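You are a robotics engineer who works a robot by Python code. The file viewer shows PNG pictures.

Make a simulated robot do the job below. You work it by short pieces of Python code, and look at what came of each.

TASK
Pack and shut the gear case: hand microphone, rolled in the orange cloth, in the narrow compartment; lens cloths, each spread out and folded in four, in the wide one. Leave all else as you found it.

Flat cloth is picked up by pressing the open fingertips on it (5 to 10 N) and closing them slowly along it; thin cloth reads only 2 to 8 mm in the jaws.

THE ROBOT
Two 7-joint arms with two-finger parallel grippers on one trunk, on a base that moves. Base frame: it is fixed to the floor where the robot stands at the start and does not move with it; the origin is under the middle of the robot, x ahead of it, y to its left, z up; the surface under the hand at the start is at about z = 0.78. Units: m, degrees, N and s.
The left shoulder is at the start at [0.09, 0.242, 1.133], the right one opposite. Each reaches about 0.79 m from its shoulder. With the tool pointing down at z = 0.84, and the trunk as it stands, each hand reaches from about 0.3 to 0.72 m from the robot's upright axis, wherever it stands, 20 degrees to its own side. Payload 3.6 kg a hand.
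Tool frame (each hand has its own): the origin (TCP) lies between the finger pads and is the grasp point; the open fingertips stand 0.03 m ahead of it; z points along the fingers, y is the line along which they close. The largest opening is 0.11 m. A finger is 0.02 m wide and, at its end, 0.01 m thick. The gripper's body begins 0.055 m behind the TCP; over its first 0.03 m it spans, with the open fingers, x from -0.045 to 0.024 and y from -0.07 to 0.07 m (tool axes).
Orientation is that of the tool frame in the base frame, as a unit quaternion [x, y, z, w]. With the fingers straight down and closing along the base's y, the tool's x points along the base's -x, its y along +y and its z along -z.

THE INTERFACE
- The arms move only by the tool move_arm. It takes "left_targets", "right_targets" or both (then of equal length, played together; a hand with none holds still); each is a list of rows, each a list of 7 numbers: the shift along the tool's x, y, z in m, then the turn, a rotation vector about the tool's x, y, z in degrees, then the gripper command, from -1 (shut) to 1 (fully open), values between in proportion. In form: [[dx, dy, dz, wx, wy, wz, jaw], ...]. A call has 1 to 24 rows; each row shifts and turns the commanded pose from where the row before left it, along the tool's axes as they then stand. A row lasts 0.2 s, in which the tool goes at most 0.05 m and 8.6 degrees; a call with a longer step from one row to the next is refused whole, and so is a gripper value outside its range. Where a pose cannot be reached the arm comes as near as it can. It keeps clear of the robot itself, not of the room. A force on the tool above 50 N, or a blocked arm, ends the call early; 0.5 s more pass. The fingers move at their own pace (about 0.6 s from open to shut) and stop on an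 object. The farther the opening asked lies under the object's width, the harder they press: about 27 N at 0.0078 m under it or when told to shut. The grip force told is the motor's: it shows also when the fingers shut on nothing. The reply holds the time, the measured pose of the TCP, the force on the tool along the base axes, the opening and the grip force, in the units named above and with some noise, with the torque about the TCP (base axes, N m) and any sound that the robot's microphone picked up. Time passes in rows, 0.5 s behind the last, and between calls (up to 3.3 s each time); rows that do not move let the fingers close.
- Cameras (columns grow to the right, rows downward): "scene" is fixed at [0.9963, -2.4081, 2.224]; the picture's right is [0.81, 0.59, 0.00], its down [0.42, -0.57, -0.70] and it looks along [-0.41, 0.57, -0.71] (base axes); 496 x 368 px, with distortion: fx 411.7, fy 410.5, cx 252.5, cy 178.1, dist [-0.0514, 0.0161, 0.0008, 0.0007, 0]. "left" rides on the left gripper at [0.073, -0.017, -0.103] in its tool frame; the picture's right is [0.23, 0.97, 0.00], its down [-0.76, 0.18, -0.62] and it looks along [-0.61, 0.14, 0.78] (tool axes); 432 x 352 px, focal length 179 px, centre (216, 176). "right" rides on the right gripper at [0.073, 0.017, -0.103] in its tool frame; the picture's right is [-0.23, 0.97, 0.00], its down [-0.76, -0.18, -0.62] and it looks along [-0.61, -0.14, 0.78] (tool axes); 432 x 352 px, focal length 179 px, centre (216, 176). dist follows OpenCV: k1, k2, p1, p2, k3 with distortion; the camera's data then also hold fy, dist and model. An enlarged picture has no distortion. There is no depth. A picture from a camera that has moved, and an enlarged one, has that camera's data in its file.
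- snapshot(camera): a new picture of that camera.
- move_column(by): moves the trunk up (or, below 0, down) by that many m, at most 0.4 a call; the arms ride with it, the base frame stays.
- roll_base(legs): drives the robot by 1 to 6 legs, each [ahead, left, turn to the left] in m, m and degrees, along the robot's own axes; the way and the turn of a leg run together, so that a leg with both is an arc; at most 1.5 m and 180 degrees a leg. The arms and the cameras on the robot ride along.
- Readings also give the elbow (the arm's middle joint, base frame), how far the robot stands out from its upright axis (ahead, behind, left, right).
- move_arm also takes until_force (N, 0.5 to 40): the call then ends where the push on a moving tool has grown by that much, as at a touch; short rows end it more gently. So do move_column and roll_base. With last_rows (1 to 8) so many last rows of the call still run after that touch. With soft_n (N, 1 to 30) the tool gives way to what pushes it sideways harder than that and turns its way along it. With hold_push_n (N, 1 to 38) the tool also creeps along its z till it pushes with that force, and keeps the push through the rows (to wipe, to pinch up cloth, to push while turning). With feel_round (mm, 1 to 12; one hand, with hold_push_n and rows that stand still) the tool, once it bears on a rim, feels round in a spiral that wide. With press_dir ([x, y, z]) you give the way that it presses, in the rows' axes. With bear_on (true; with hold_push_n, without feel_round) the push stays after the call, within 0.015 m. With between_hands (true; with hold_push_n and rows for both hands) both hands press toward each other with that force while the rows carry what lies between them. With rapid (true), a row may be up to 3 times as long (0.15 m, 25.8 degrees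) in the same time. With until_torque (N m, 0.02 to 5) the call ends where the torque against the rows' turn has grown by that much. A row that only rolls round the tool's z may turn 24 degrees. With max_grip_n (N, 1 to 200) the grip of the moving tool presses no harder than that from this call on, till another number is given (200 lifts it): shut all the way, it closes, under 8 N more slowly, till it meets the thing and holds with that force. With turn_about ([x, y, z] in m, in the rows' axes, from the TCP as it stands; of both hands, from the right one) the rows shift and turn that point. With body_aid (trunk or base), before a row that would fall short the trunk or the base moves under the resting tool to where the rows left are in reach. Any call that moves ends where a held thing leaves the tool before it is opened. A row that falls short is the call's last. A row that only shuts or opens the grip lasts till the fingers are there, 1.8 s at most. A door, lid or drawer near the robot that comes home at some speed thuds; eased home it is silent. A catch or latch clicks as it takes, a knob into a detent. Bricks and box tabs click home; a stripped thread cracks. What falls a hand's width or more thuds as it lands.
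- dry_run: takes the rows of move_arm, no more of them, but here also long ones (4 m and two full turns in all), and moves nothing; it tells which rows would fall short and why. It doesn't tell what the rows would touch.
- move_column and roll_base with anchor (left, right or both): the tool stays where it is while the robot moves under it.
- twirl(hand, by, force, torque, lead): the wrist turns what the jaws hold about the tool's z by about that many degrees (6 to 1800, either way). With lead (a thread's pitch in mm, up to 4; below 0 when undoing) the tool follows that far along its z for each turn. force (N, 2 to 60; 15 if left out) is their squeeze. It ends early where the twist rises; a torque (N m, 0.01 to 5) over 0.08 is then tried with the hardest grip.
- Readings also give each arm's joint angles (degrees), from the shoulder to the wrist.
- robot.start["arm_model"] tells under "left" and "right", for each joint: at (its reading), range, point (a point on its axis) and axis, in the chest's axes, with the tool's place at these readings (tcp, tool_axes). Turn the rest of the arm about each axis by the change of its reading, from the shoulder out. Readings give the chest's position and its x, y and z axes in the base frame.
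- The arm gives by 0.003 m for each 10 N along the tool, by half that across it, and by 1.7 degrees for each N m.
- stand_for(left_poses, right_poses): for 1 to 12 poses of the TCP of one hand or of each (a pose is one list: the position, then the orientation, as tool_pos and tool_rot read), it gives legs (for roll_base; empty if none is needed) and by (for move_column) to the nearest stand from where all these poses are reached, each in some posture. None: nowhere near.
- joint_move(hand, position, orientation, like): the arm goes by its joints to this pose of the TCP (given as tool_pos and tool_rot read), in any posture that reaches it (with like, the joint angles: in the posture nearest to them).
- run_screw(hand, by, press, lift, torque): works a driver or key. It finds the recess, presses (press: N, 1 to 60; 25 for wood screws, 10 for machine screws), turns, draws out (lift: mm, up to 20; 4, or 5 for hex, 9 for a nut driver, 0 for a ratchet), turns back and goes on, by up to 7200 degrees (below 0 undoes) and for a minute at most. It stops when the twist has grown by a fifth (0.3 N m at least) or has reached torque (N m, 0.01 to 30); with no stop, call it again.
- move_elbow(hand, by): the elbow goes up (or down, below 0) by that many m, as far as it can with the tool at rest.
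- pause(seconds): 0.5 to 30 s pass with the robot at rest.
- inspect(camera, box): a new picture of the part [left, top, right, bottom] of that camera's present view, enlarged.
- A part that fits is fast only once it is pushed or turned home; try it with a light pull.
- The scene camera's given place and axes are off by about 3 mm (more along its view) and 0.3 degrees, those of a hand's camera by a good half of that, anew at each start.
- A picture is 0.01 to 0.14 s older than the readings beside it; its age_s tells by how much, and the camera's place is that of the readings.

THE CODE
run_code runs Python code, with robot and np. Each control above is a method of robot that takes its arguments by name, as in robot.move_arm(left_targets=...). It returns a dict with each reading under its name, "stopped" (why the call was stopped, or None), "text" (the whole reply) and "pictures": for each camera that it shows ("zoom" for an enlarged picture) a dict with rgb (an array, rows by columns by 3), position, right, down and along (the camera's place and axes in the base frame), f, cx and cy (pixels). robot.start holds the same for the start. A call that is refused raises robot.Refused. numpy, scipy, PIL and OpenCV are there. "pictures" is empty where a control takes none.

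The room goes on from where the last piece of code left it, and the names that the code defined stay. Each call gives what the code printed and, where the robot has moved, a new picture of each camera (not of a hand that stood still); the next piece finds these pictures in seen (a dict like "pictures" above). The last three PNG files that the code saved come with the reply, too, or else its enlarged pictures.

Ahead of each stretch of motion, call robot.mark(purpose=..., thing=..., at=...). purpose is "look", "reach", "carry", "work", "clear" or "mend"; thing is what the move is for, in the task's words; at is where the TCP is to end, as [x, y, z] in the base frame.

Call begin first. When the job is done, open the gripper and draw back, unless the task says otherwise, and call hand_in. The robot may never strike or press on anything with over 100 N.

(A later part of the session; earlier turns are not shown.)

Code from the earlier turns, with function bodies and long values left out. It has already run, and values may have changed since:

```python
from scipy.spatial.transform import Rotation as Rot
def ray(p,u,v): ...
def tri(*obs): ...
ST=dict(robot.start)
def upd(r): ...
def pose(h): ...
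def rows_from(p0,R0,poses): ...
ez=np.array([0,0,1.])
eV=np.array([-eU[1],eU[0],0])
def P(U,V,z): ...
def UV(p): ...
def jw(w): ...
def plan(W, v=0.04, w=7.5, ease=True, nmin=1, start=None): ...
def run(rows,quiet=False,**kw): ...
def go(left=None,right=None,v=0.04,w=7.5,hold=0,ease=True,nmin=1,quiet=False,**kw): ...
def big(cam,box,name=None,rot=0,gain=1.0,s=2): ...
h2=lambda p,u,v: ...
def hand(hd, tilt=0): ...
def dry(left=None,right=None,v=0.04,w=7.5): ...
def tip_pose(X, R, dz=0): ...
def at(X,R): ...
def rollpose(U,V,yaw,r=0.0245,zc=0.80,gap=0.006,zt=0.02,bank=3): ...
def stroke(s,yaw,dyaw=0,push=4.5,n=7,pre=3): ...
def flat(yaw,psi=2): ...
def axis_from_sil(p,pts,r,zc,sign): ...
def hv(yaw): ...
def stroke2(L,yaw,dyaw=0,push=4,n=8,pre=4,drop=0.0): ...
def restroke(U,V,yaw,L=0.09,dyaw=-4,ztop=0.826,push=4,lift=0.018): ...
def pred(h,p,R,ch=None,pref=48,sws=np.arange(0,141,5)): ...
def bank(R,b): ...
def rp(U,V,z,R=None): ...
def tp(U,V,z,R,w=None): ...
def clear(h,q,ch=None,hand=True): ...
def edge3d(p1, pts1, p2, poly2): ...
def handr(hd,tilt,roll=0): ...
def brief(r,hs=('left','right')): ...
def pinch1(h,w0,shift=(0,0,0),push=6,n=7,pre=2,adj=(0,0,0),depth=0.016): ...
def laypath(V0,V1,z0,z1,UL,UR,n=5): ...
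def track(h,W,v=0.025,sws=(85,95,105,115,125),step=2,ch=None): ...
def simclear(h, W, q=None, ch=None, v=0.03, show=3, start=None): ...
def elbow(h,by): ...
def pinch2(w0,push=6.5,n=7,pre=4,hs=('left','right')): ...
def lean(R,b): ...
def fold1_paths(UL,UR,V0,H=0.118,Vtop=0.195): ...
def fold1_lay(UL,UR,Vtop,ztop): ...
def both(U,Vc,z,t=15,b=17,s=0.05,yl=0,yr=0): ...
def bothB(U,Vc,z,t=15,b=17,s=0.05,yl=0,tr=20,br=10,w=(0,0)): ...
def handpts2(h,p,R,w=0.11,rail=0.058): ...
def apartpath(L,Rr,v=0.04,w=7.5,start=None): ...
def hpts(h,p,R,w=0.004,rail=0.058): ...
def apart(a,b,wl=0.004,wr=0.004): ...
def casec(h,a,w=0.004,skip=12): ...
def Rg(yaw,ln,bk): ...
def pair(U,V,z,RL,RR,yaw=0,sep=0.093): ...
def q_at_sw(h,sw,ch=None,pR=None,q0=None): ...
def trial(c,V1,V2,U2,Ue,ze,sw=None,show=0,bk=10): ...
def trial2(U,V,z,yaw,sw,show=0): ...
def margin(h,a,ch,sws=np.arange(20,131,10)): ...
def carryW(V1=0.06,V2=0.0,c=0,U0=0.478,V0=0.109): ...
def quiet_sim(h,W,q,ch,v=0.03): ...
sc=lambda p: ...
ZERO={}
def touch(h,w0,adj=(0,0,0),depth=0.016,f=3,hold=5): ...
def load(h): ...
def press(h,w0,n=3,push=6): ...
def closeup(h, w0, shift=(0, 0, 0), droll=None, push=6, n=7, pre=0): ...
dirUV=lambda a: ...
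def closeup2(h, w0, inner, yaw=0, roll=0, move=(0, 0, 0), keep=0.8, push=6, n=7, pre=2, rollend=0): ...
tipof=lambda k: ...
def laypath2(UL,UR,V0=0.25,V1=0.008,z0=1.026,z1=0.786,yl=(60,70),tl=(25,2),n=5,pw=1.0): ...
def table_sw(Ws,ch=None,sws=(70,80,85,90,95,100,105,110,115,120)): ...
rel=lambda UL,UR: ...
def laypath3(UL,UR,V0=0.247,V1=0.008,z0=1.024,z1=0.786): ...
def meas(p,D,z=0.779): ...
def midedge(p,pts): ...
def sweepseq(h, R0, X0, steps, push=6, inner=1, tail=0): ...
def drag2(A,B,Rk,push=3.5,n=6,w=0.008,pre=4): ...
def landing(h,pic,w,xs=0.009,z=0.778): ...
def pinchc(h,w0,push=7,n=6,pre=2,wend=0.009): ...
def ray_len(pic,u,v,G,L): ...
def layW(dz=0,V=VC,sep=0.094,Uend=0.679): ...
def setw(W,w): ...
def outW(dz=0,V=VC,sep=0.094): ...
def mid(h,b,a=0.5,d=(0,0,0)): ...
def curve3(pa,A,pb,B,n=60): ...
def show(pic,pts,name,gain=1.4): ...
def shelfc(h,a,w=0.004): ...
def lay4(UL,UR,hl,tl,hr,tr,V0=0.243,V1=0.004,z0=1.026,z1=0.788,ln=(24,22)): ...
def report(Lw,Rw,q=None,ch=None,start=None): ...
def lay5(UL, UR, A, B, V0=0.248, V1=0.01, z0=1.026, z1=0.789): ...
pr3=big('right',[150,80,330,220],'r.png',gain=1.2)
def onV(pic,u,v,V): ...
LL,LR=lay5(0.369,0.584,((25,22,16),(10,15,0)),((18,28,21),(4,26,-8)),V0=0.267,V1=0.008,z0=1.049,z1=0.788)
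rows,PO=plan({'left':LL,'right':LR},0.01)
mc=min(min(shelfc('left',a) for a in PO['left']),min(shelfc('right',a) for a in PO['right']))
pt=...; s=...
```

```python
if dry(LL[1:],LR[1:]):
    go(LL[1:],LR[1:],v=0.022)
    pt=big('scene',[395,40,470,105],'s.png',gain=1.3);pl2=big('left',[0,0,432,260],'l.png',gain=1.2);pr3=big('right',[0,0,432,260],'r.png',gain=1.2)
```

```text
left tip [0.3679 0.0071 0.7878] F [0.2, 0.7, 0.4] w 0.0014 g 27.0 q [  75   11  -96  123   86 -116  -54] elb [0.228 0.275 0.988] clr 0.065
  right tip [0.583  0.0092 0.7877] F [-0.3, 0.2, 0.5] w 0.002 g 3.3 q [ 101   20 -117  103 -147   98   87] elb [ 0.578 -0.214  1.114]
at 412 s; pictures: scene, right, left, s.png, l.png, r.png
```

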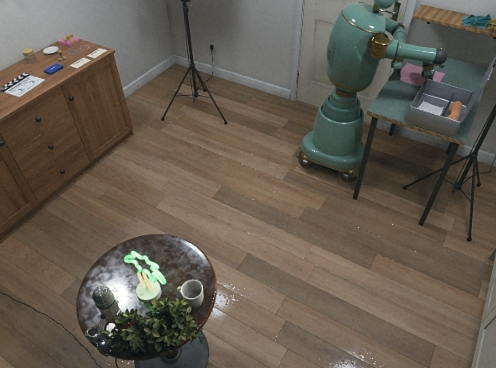

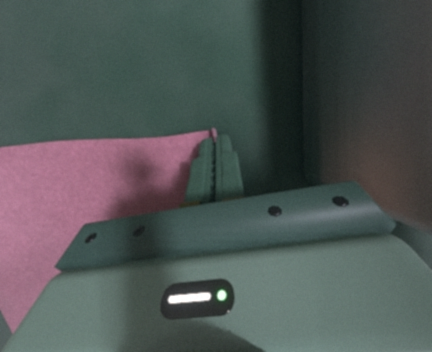

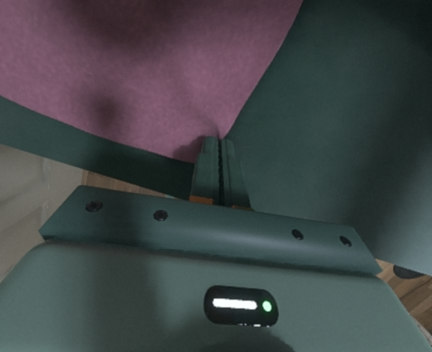

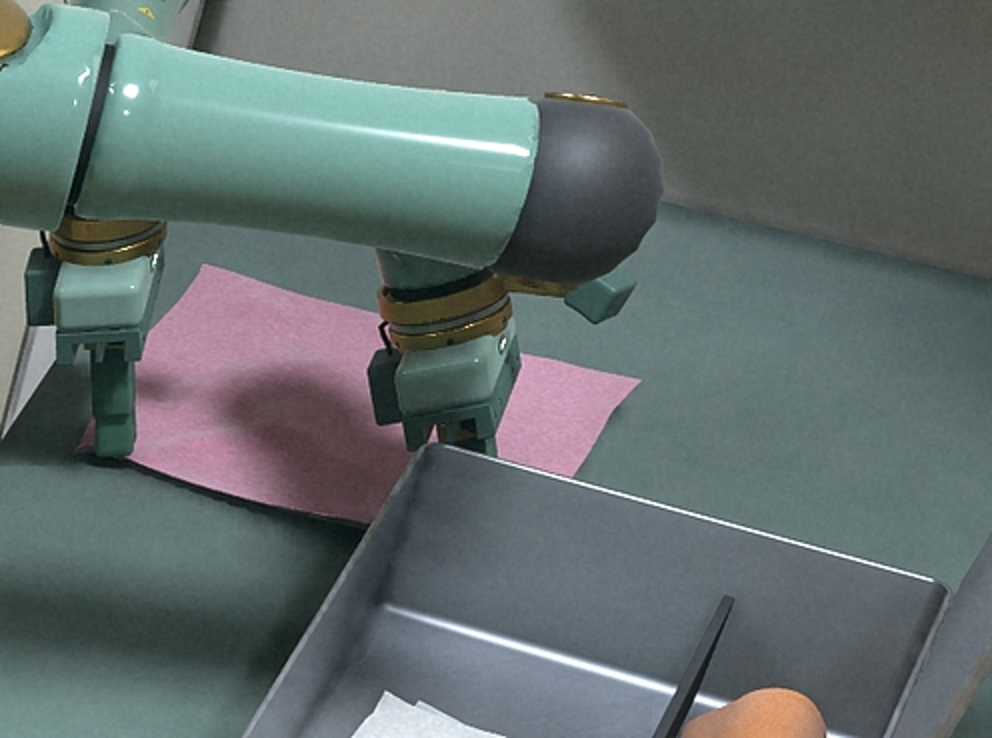

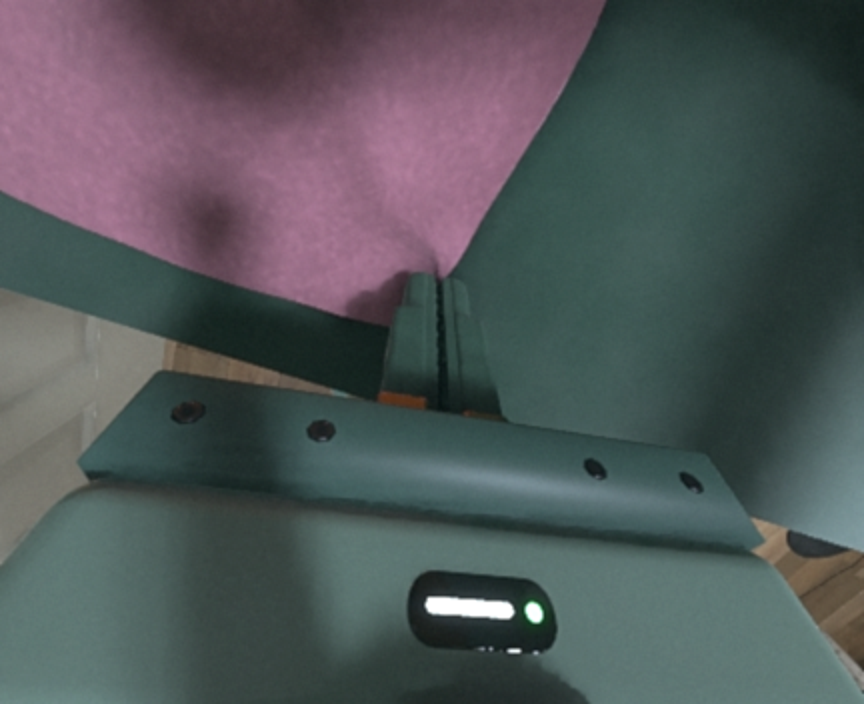

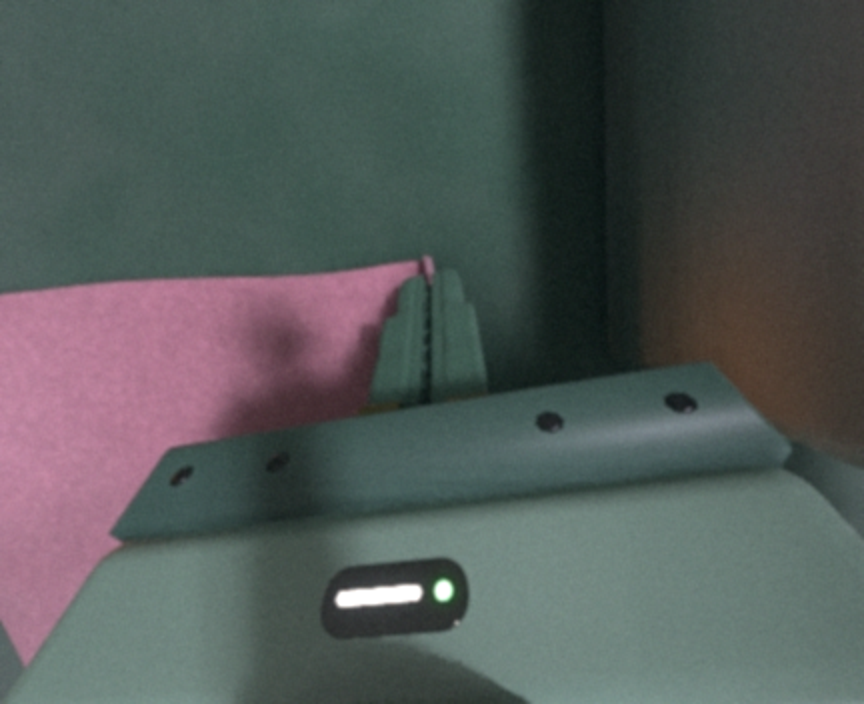

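```python
m=meas(pt,{'FL':(203,265),'FR':(640,380),'NL':(76,451,0.783)})
RLe=hand(10,15);RRe=lambda b:lean(hand(4,26),b)
Lw=[tp(0.367,0.003,0.7875,RLe,0.011),tp(0.366,-0.014,0.789,RLe,0.015),tp(0.366,-0.012,0.808,hand(8,15),0.022),tp(0.367,0.06,0.83,hand(4,15),0.034),tp(0.368,0.135,0.815,hand(0,15),0.038)]
Rw=[tp(0.584,0.005,0.7875,RRe(-10),0.011),tp(0.585,-0.011,0.789,RRe(-16),0.015),tp(0.586,-0.008,0.808,RRe(-15),0.022),tp(0.588,0.06,0.83,lean(hand(2,20),-6),0.034),tp(0.592,0.135,0.815,hand(0,15),0.038)]
report(Lw,Rw);s,q=quiet_sim('left',Lw,None,None);print(s)
if float(s.split()[3])>=19 and dry(Lw,Rw):
    robot.mark(purpose="clear",thing="pink lens cloth",at=[float(x) for x in P(0.477,-0.012,0.84)])
    go(Lw[:2],Rw[:2],v=0.006,ease=False,quiet=True)
    robot.mark(purpose="reach",thing="pink lens cloth",at=[float(x) for x in P(0.48,0.135,0.81)])
    go(Lw[2:],Rw[2:],v=0.03)
    pt=big('scene',[395,40,470,105],'s.png',gain=1.3);pl2=big('left',[0,0,432,352],'l.png',gain=1.2);pr3=big('right',[0,0,432,352],'r.png',gain=1.2)
```

```text
FL [0.346 0.26  0.779];  FR [0.612 0.254 0.779];  NL [0.345 0.    0.783];
shelf L [268 281 271 251 223 196 174 152 131 121]
shelf R [233 231 223 210 191 174 159 143 128 121]
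apart [31 34 36 42 48 50 52 55 58 60]
case R 0.021
left min clearance 31 mm max err 0.000 end swivel 90
  left tip [0.3678 0.1352 0.8151] F [0.2, 0.5, -0.1] w 0.0378 g 0.0 q [  73   36  -82  128   88 -107  -90] elb [0.129 0.359 1.005] clr 0.031
  right tip [0.5917 0.1355 0.8153] F [-0.1, 0.2, 0.3] w 0.0381 g 0.0 q [  97    7 -103   71 -132   93   74] elb [ 0.545 -0.146  1.1  ] 
at 416 s; pictures: scene, right, left, s.png, l.png, r.png
```

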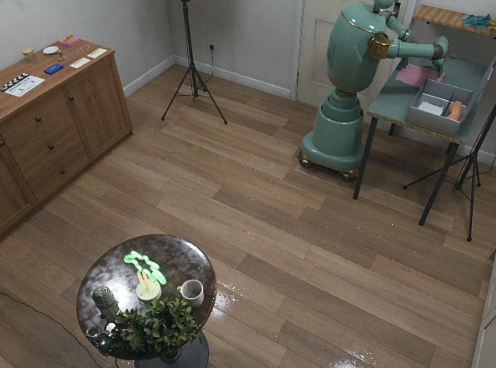

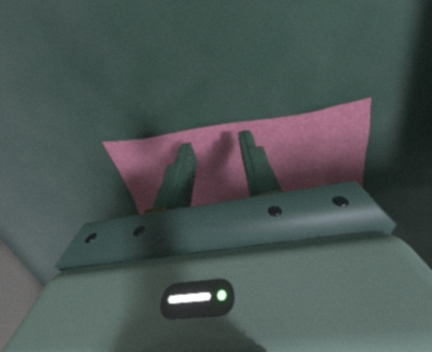

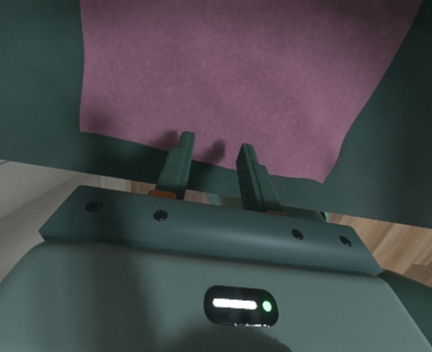

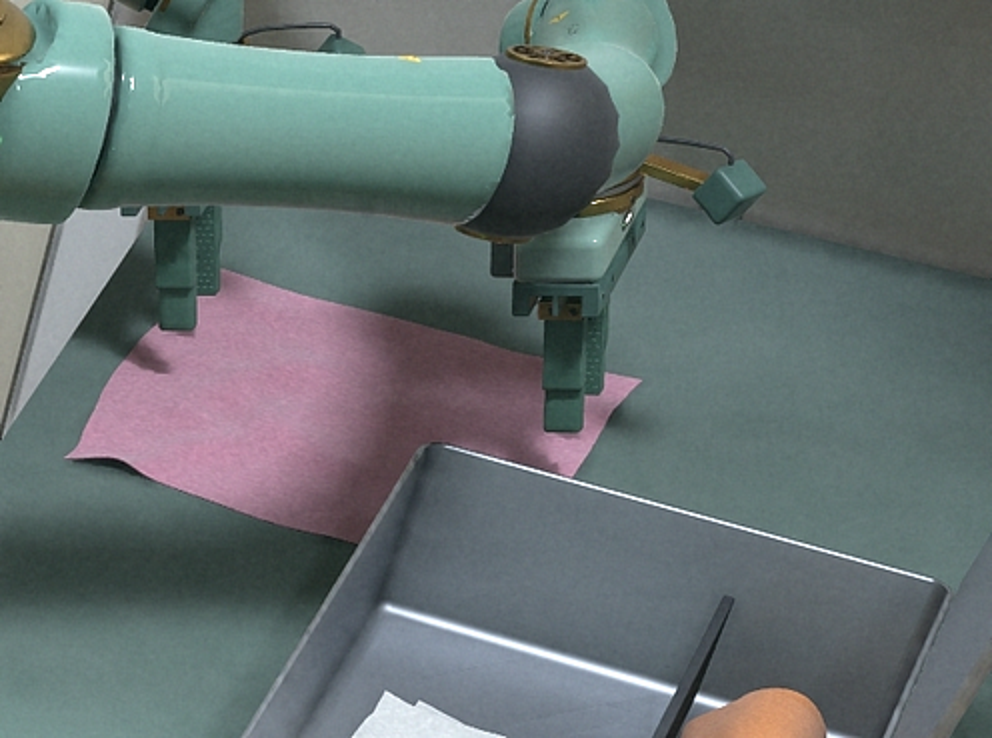

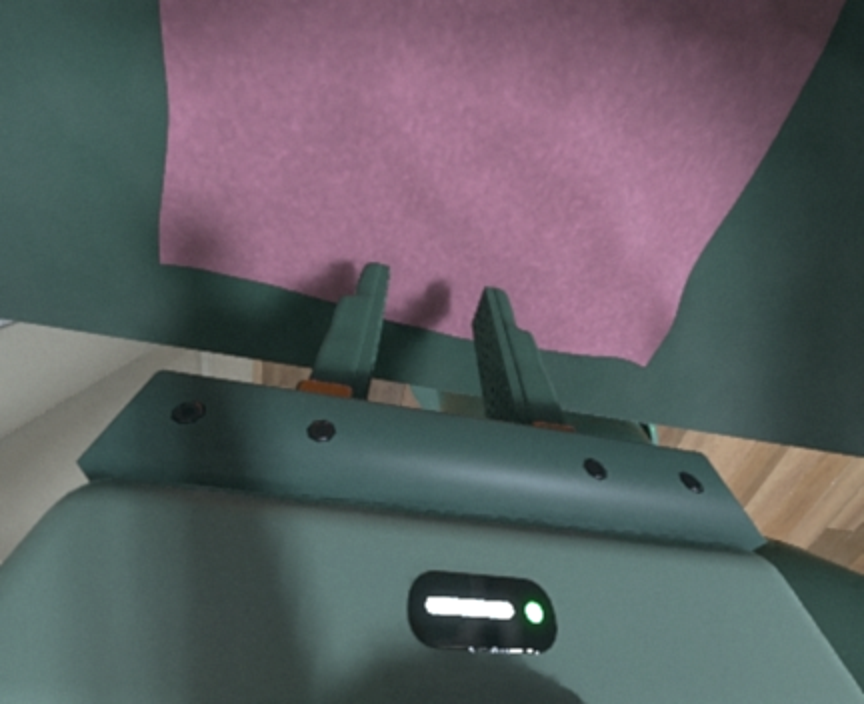

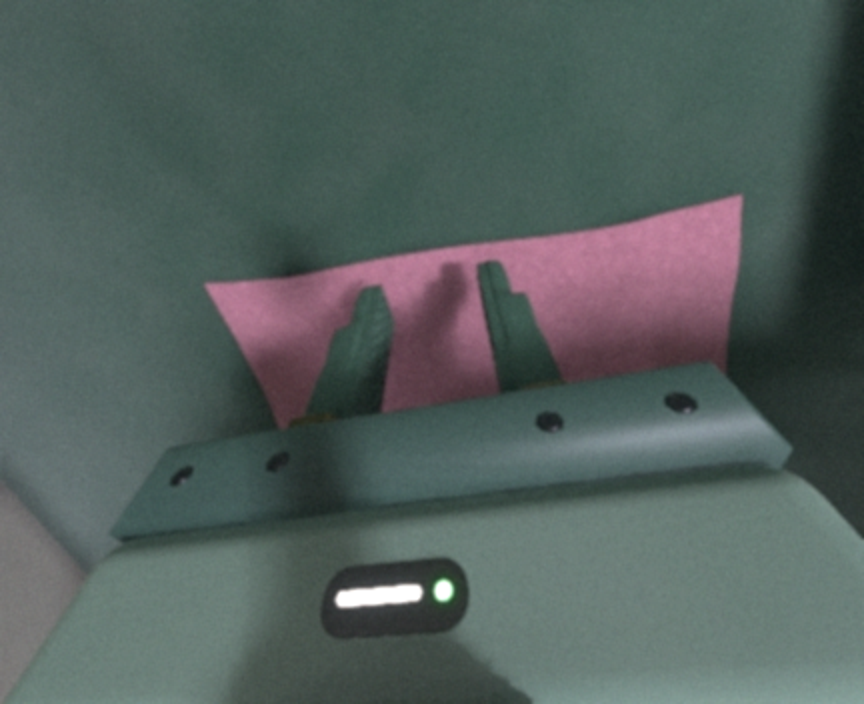

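```python
mL,XL=midedge(pl2,[(160,263),(215,271),(275,287),(335,302),(385,319),(472,340),(540,349),(600,354),(647,365)])
mR,XR=midedge(pr3,[(204,284),(280,280),(350,264),(420,252),(490,241),(560,234),(620,225),(680,210),(743,194)])
meas(pt,{'NL':(65,457),'FR':(640,380)})
print(np.round(XL[:,:2],3).tolist(),np.round(XR[:,:2],3).tolist())
```

```text
ends [0.346 0.265 0.779] [ 0.343 -0.005  0.779] length 0.270 mid [0.339 0.13  0.779]
ends [0.614 0.26  0.779] [ 0.599 -0.007  0.779] length 0.268 mid [0.604 0.127 0.779]
  NL [ 0.34  -0.003  0.779];  FR [0.612 0.254 0.779];
[[0.346, 0.265], [0.347, 0.239], [0.345, 0.21], [0.344, 0.18], [0.34, 0.153], [0.337, 0.103], [0.34, 0.063], [0.344, 0.027], [0.343, -0.005]] [[0.614, 0.26], [0.607, 0.218], [0.607, 0.178], [0.605, 0.141], [0.603, 0.106], [0.599, 0.073], [0.597, 0.046], [0.598, 0.019], [0.599, -0.007]]
at 416 s; pictures: none, as the robot has not moved
```

```python
UL,UR=0.366,0.592
Lw=[tp(UL,0.136,0.785,hand(0,15),0.038)];Rw=[tp(UR,0.133,0.785,hand(0,15),0.038)]
go(Lw,Rw,v=0.015,quiet=True)
robot.mark(purpose="work",thing="pink lens cloth",at=[float(x) for x in P(0.48,0.135,0.81)])
pinch2(0.038)
pl2=big('left',[60,40,380,260],'l.png',gain=1.2);pr3=big('right',[60,40,380,260],'r.png',gain=1.2)
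```

```text
left tip [0.366  0.1356 0.781 ] F [0.0, -0.9, 5.3] w 0.0 g 20.1 q [  68   36  -83  126   81 -103  -95] elb [0.116 0.354 0.984] clr 0.040
  right tip [0.5922 0.1332 0.7812] F [-0.4, -1.4, 7.6] w 0.0087 g 22.4 q [  94    6 -104   69 -134   90   75] elb [ 0.54  -0.143  1.079]
at 424 s; pictures: scene, right, left, l.png, r.png
```

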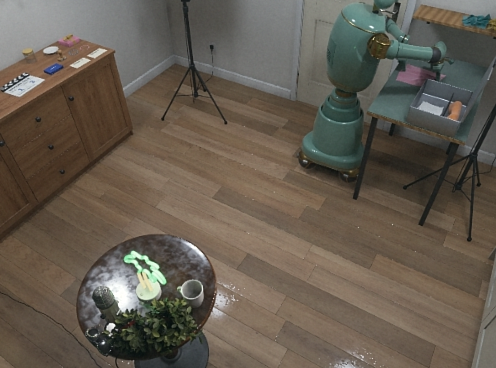

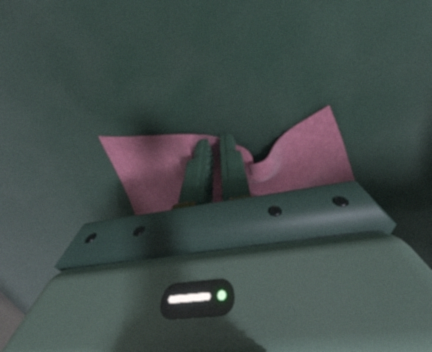

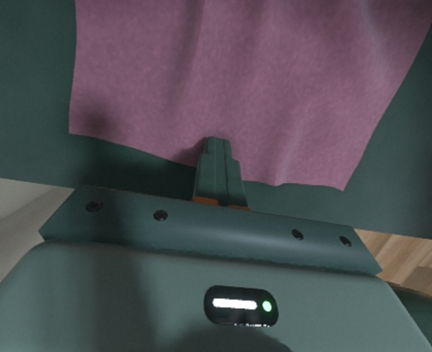

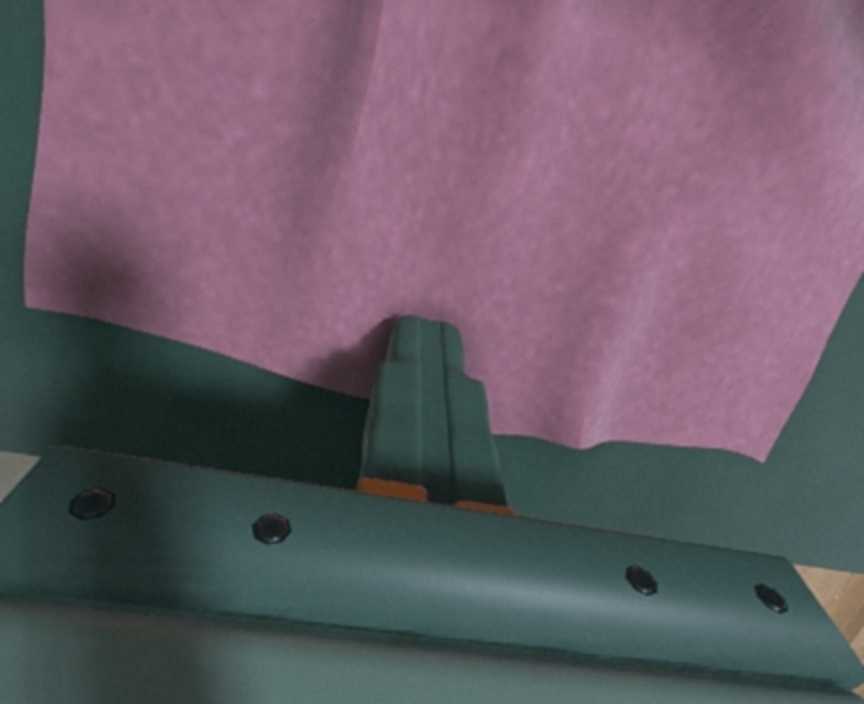

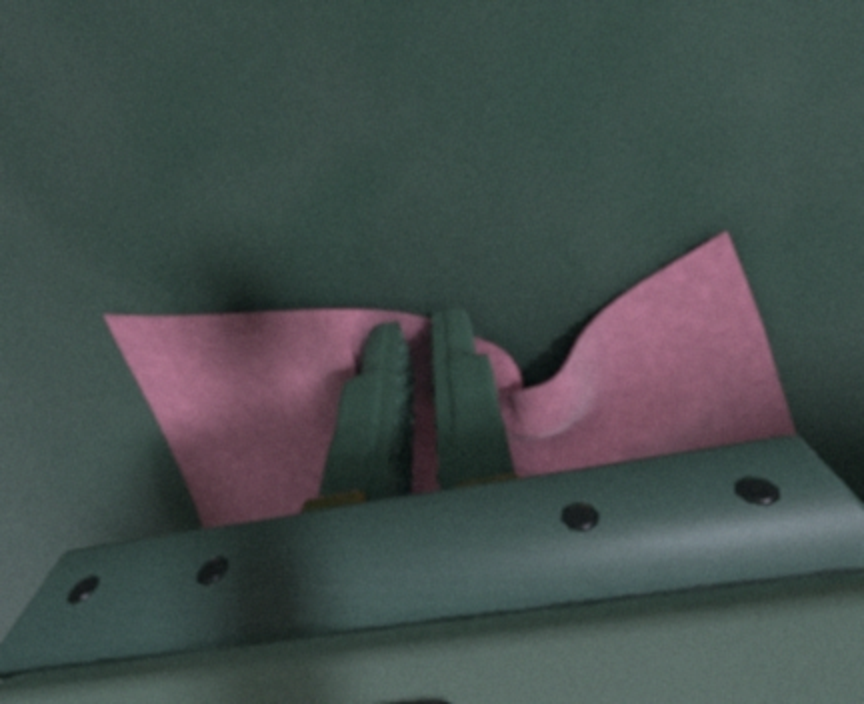

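```python
for h in('left','right'):
    print(h,ST[h+'_force'],ST[h+'_torque'],ST[h+'_gripper_width'],np.round(pose(h)[1].apply([0,1,0]),4))
pr4=big('right',[170,105,280,195],'r.png',gain=1.5);pt=big('scene',[395,50,455,95],'s.png',gain=1.3)
```

```text
left [0.0, -0.9, 5.3] [-0.12, 0.01, -0.01] 0.0 [ 0.086  -0.9963  0.0055]
right [-0.4, -1.4, 7.6] [-0.05, -0.02, 0.01] 0.0087 [ 0.0907 -0.9959  0.0001]
at 424 s; pictures: r.png, s.png
```

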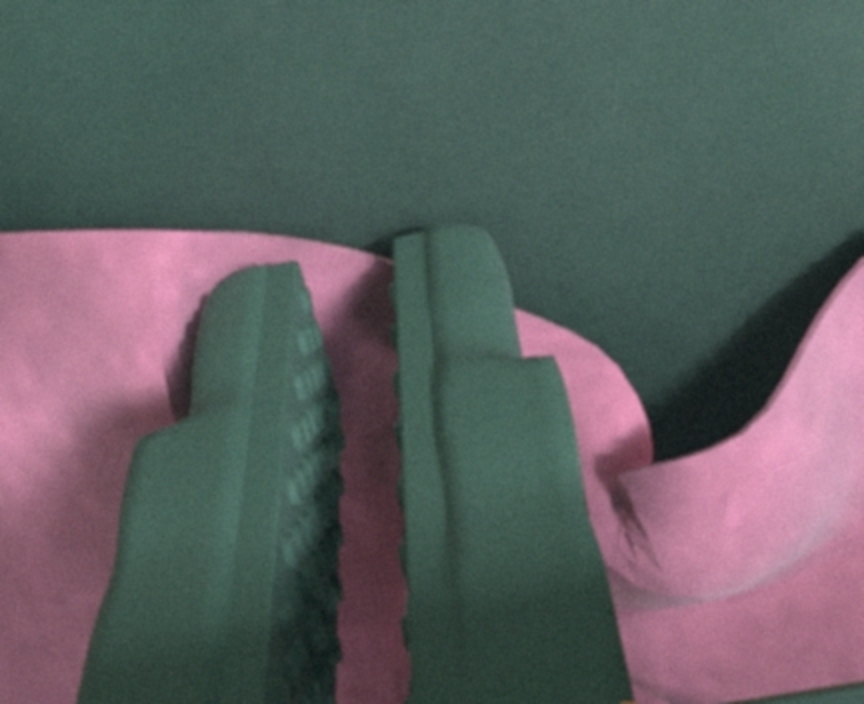

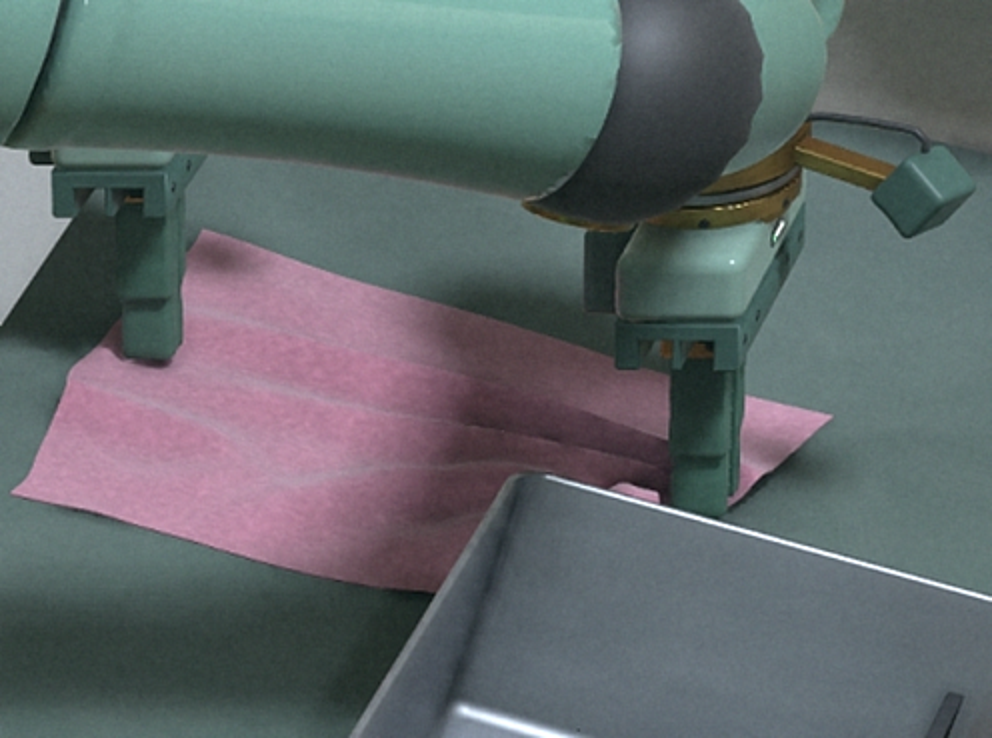

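```python
meas(pl2,{'FL':(26,305),'NL':(765,461),'wr':(585,448,0.786),'e1':(495,436),'e2':(365,398)})
meas(pr3,{'FR':(104,315),'NR':(727,232),'notch':(525,386),'e':(400,311)})
pl4=big('left',[160,0,300,130],'l.png',gain=1.5)
pt=big('scene',[418,62,440,82],'s.png',gain=1.6)
```

```text
FL [0.353 0.252 0.779];  NL [ 0.347 -0.     0.779];  wr [0.342 0.073 0.786];  e1 [0.338 0.103 0.779];  e2 [0.343 0.15  0.779];
  FR [0.622 0.232 0.779];  NR [0.606 0.043 0.779];  notch [0.571 0.104 0.779];  e [0.603 0.138 0.779];
at 424 s; pictures: l.png, s.png
```

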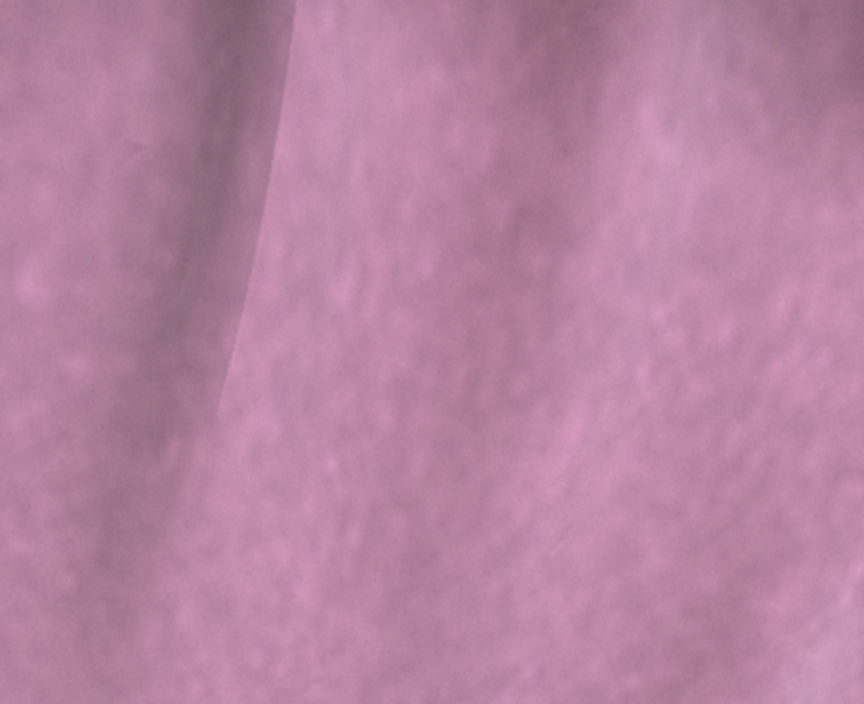

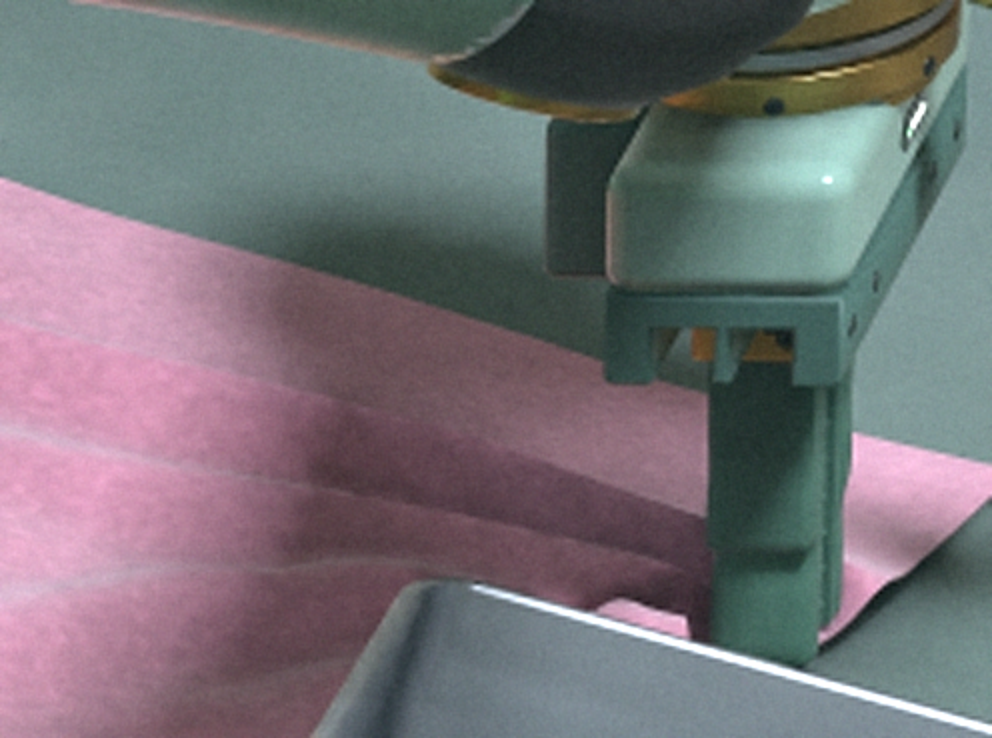

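```python
robot.mark(purpose="mend",thing="pink lens cloth",at=[float(x) for x in P(0.48,0.135,0.825)])
R=pose('left')[1]
rows={'left':[[0,0,0,0,0,0,jw(w)] for w in(0.01,0.02,0.03,0.04)],'right':[[0,0,0,0,0,0,jw(w)] for w in(0.02,0.035,0.05,0.06)]}
run(rows,hold_push_n=4,press_dir=[float(x) for x in R.inv().apply([0,0,-1])])
go([tp(0.366,0.136,0.79,hand(0,15),0.04)],[tp(0.592,0.133,0.80,hand(0,15),0.06)],v=0.01)
pl2=big('left',[60,40,380,260],'l.png',gain=1.2);pr3=big('right',[60,40,380,260],'r.png',gain=1.2);pt=big('scene',[395,50,455,95],'s.png',gain=1.3)
```

```text
left tip [0.3662 0.1363 0.781 ] F [0.7, 1.5, 2.4] w 0.0395 g 0.0 q [  68   36  -83  126   81 -103  -94] elb [0.118 0.353 0.985] clr 0.040
  right tip [0.5919 0.1331 0.7813] F [-1.2, 0.0, 4.3] w 0.0599 g 0.1 q [  94    6 -104   69 -134   90   75] elb [ 0.541 -0.144  1.079] 
  left tip [0.3653 0.1357 0.789 ] F [-0.1, 0.4, 0.2] w 0.0398 g 0.0 q [  70   36  -83  127   82 -104  -93] elb [0.119 0.356 0.989] clr 0.037
  right tip [0.5927 0.1326 0.7978] F [-0.4, -0.1, 0.1] w 0.0602 g 0.1 q [  96    7 -104   71 -133   92   75] elb [ 0.545 -0.146  1.09 ]
at 426 s; pictures: scene, right, left, l.png, r.png, s.png
```

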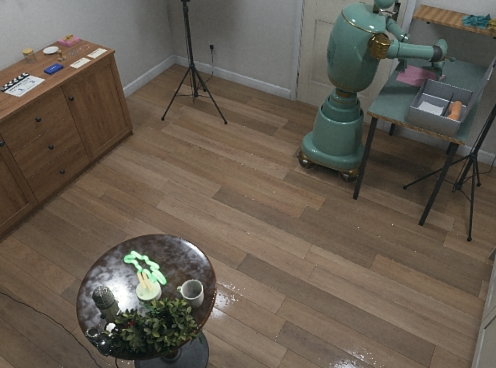

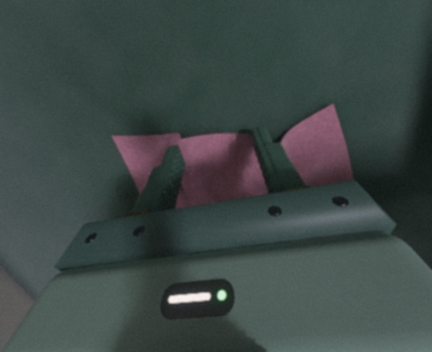

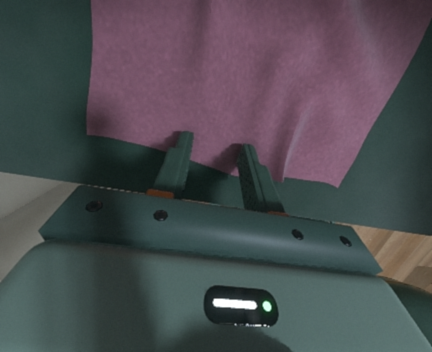

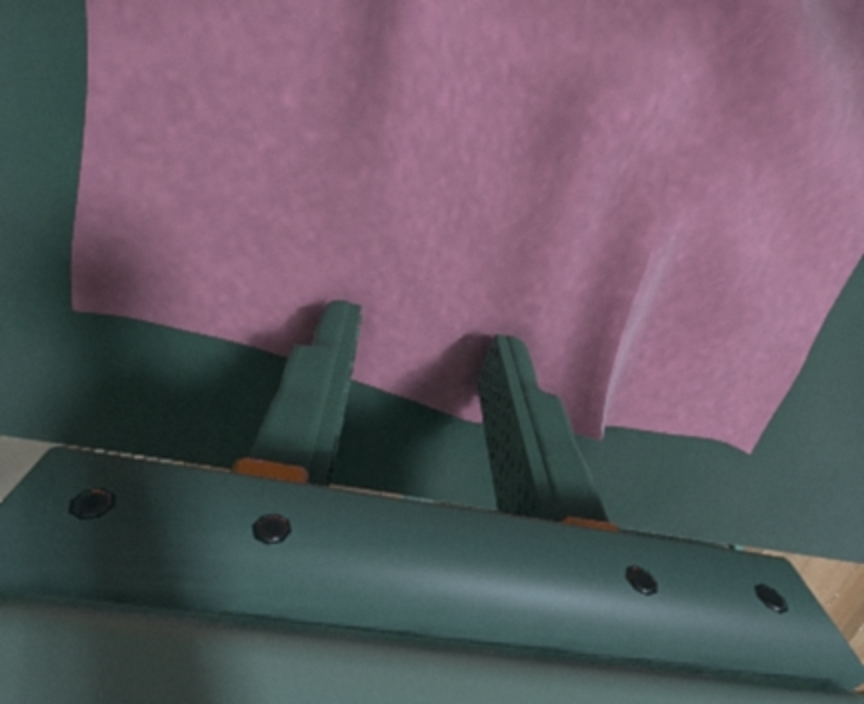

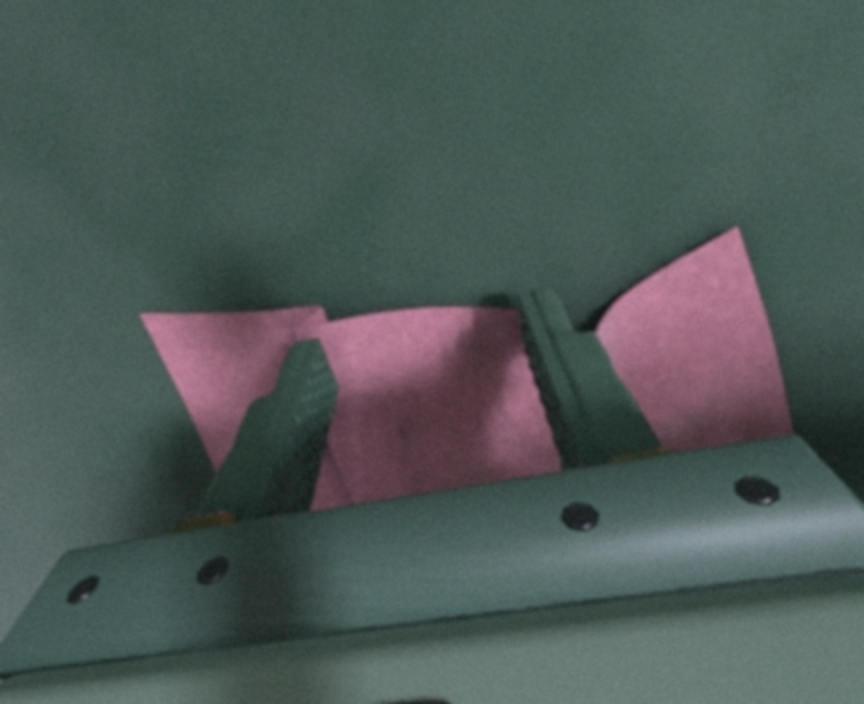

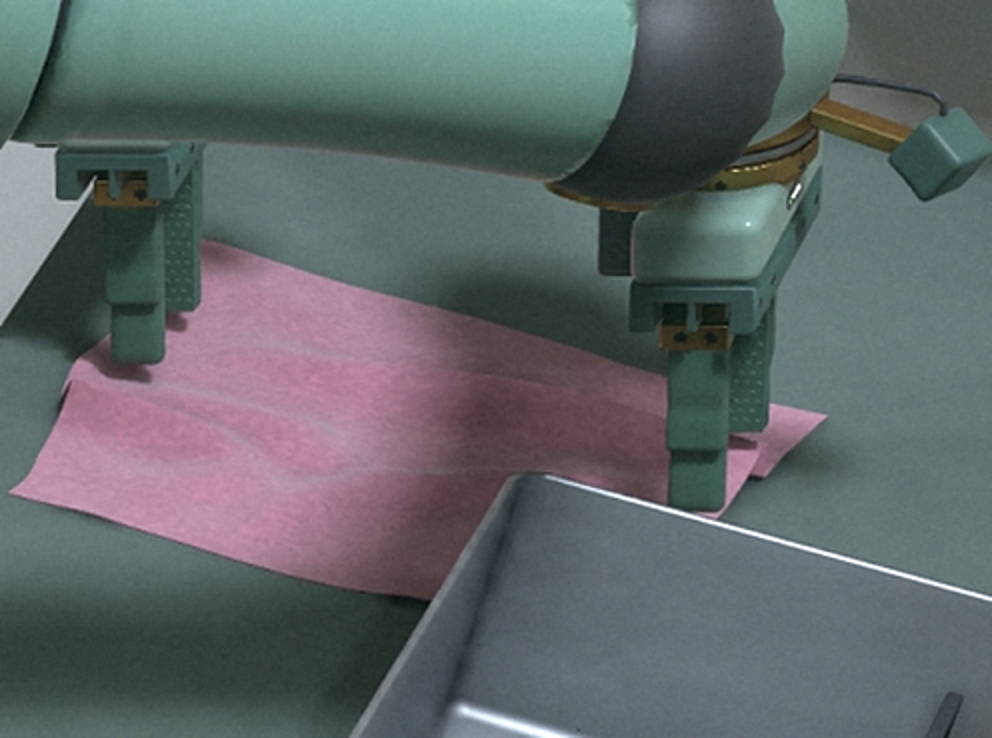

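```python
mL,XL=midedge(pl2,[(74,309),(140,318),(210,335),(287,355),(355,379),(420,405),(480,422)])
s=np.r_[0,np.cumsum(np.linalg.norm(np.diff(XL,axis=0),axis=1))];print('left grip',[round(float(np.interp(0.129,s,XL[:,i])),4) for i in range(2)])
meas(pl2,{'NL':(751,454)})
pr4=big('right',[100,90,210,180],'r.png',gain=1.5);pr5=big('right',[230,85,350,185],'r2.png',gain=1.5)
meas(pr3,{'FR':(140,313),'a':(290,308),'ridge':(320,305,0.788),'b':(327,322),'c':(400,310),'d':(480,306),'e':(520,311),'NR':(738,226),'f':(597,328,0.785)})
pt=big('scene',[432,70,450,85],'s.png',gain=1.6)
```

```text
ends [0.351 0.244 0.779] [0.338 0.108 0.779] length 0.137 mid [0.349 0.175 0.779]
left grip [0.339, 0.1157]
  NL [ 0.345 -0.     0.779];
  FR [0.62  0.231 0.779];  a [0.61  0.177 0.779];  ridge [0.61  0.164 0.788];  b [0.603 0.166 0.779];  c [0.601 0.14  0.779];  d [0.597 0.113 0.779];  e [0.592 0.1   0.779];  NR [0.604 0.031 0.779];  f [0.583 0.077 0.785];
at 426 s; pictures: r.png, r2.png, s.png
```

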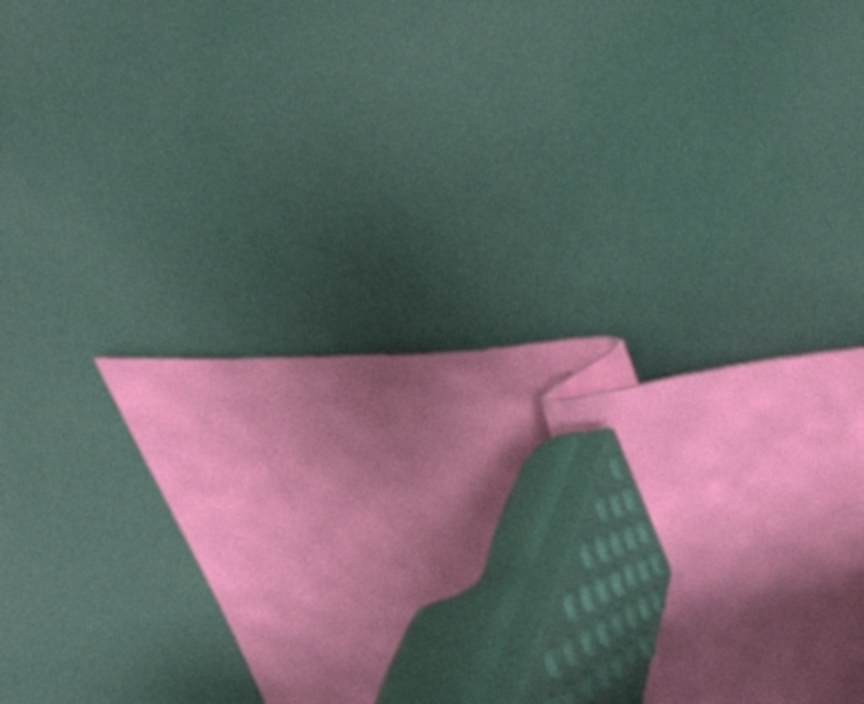

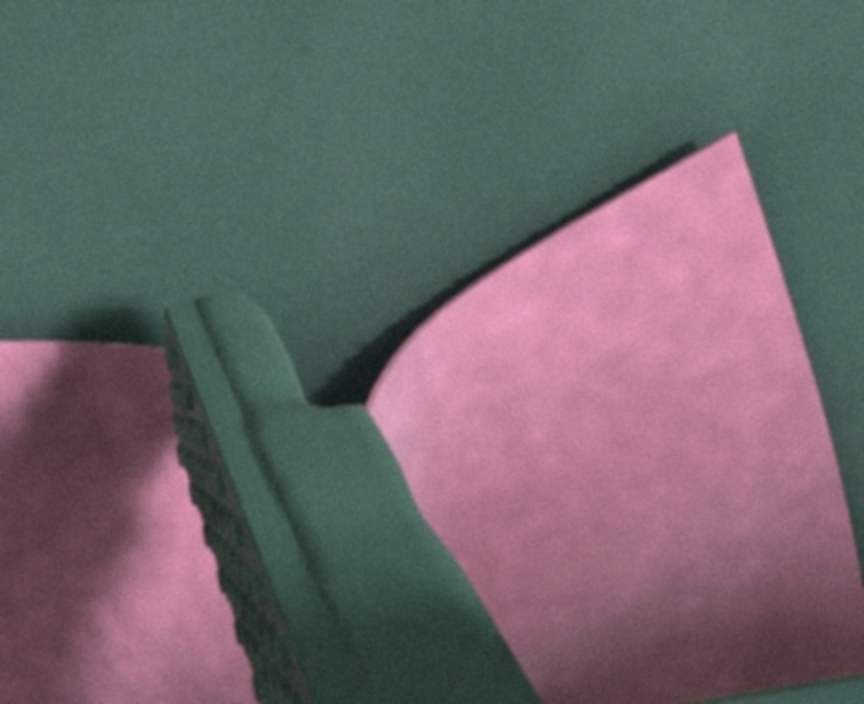

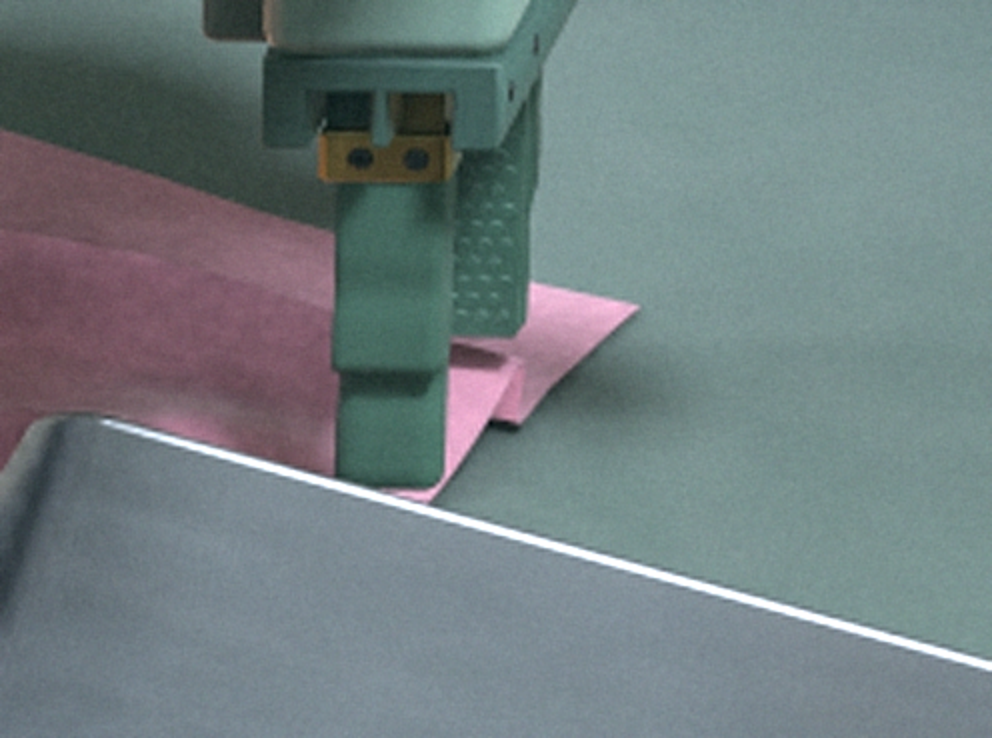

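```python
a,e=tri(h2(pr4,620,340),h2(pt,520,425));b,e2=tri(h2(pr4,545,400),h2(pt,522,362));c,e3=tri(h2(pr4,95,357),h2(pt,638,307))
print(np.round([UV(a),UV(b),UV(c)],4),e,e2,e3);L=np.linalg.norm(a-c)+np.linalg.norm(a-b);print(L,UV(b)[1]-(0.128-L))
for tl in(0,4,8):
    print(tl,quiet_sim('left',[tp(0.360,0.116,0.785,hand(0,tl),0.04)],None,None)[0])
F1,F2=fold1_paths(0.364,0.588,0.122)
q=quiet_sim('left',[tp(0.360,0.116,0.785,hand(0,3),0.04)]+F1[0]+fold1_lay(0.364,0.588,0.195,0.906)[0][0],None,None);print(q[0])
```

```text
[[0.6079 0.1665 0.7776]
 [0.6039 0.1742 0.7876]
 [0.619  0.2336 0.7749]] [0.0001, 0.0001] [0.0004, 0.0004] [0.0006, 0.0006]
0.08126293507817167 0.12748295241177096
0 left min clearance 39 mm max err 0.000 end swivel 95
4 left min clearance 43 mm max err 0.000 end swivel 93
8 left min clearance 48 mm max err 0.000 end swivel 92
left min clearance 11 mm max err 0.000 end swivel 107
at 426 s; pictures: none, as the robot has not moved
```

```python
robot.mark(purpose="reach",thing="pink lens cloth",at=[float(x) for x in P(0.47,0.123,0.81)])
Lw=[tp(0.360,0.116,0.787,hand(0,2),0.04)];Rw=[tp(0.582,0.130,0.787,hand(0,2),0.04)]
go(Lw,Rw,v=0.012,w=5,quiet=True,hold=2)
for h in('left','right'): ZERO[h]=(np.array(ST[h+'_force'],float),np.array(ST[h+'_torque'],float))
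def bear(hs,w,push=8,n=5,roll={}):
    R=pose(hs[0])[1];rows={}
    for h in hs:
        p,Rh=pose(h);yv=Rh.apply([0,1,0]);yv[2]=0;ax=np.cross(ez,yv/np.linalg.norm(yv));Rk=Rot.from_rotvec(ax*np.radians(roll.get(h,0)))*Rh
        r0=rows_from(p,Rh,[(at(tipof((p,Rh)),Rk),Rk,jw(w))])
        rows[h]=r0+[[0,0,0,0,0,0,jw(w)] for _ in range(n-1)]
    r=run(rows,True,hold_push_n=push,press_dir=[float(x) for x in R.inv().apply([0,0,-1])])
    return {h:load(h) for h in hs}
y=bear(('left','right'),0.04,n=6)
```

```text
F tool [-0.4 -0.5 -9.3] T [-0.03  -0.123 -0.002] load at tool y = 0.0048 (fingers at +-0.0238) tip [0.3603 0.1153 0.7789]
  F tool [ 0.3  1.  -8.1] T [-0.178 -0.025 -0.017] load at tool y = 0.0181 (fingers at +-0.0242) tip [0.5814 0.1302 0.7786]
at 429 s; pictures: scene, right, left
```

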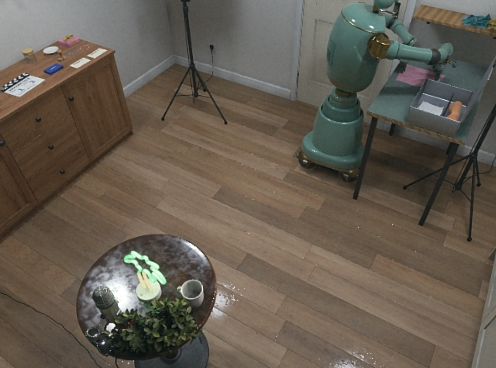

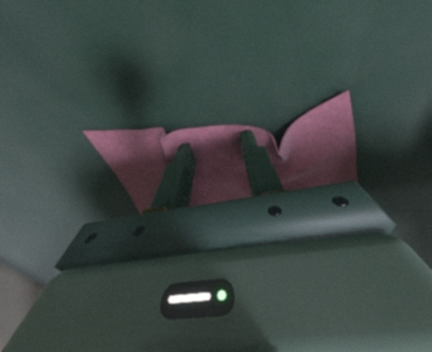

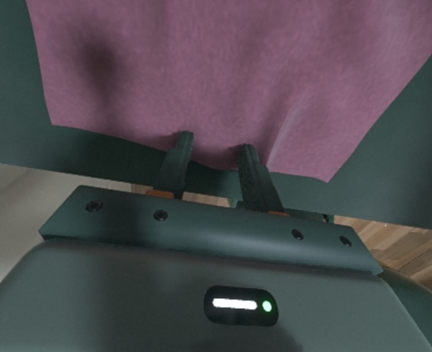

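```python
y=bear(('right',),0.04,n=3,roll={'right':-0.3})
if abs(y['right'])<0.013:
    robot.mark(purpose="work",thing="pink lens cloth",at=[float(x) for x in P(0.47,0.123,0.81)])
    R=pose('left')[1]
    rows=[[0,0,0,0,0,0,jw(w)] for w in np.linspace(0.035,0.006,7)]+[[0,0,0,0,0,0,-1]]
    run({h:[list(x) for x in rows] for h in('left','right')},hold_push_n=7.5,press_dir=[float(x) for x in R.inv().apply([0,0,-1])])
pl2=big('left',[60,40,380,260],'l.png',gain=1.2);pr3=big('right',[60,40,380,260],'r.png',gain=1.2)
```

```text
F tool [-0.7  0.3 -7.5] T [-0.036 -0.074  0.058] load at tool y = 0.0036 (fingers at +-0.0242) tip [0.5813 0.1302 0.7786]
  left tip [0.3604 0.115  0.779 ] F [1.2, 0.6, 8.7] w 0.0022 g 27.5 q [  75   28  -87  117   99 -111  -89] elb [0.167 0.338 1.001] clr 0.054
  right tip [0.5807 0.1304 0.7786] F [-1.6, 0.7, 7.5] w 0.0022 g 22.0 q [  91    7  -99   61 -123   91   62] elb [ 0.541 -0.147  1.07 ]
at 433 s; pictures: scene, right, left, l.png, r.png
```

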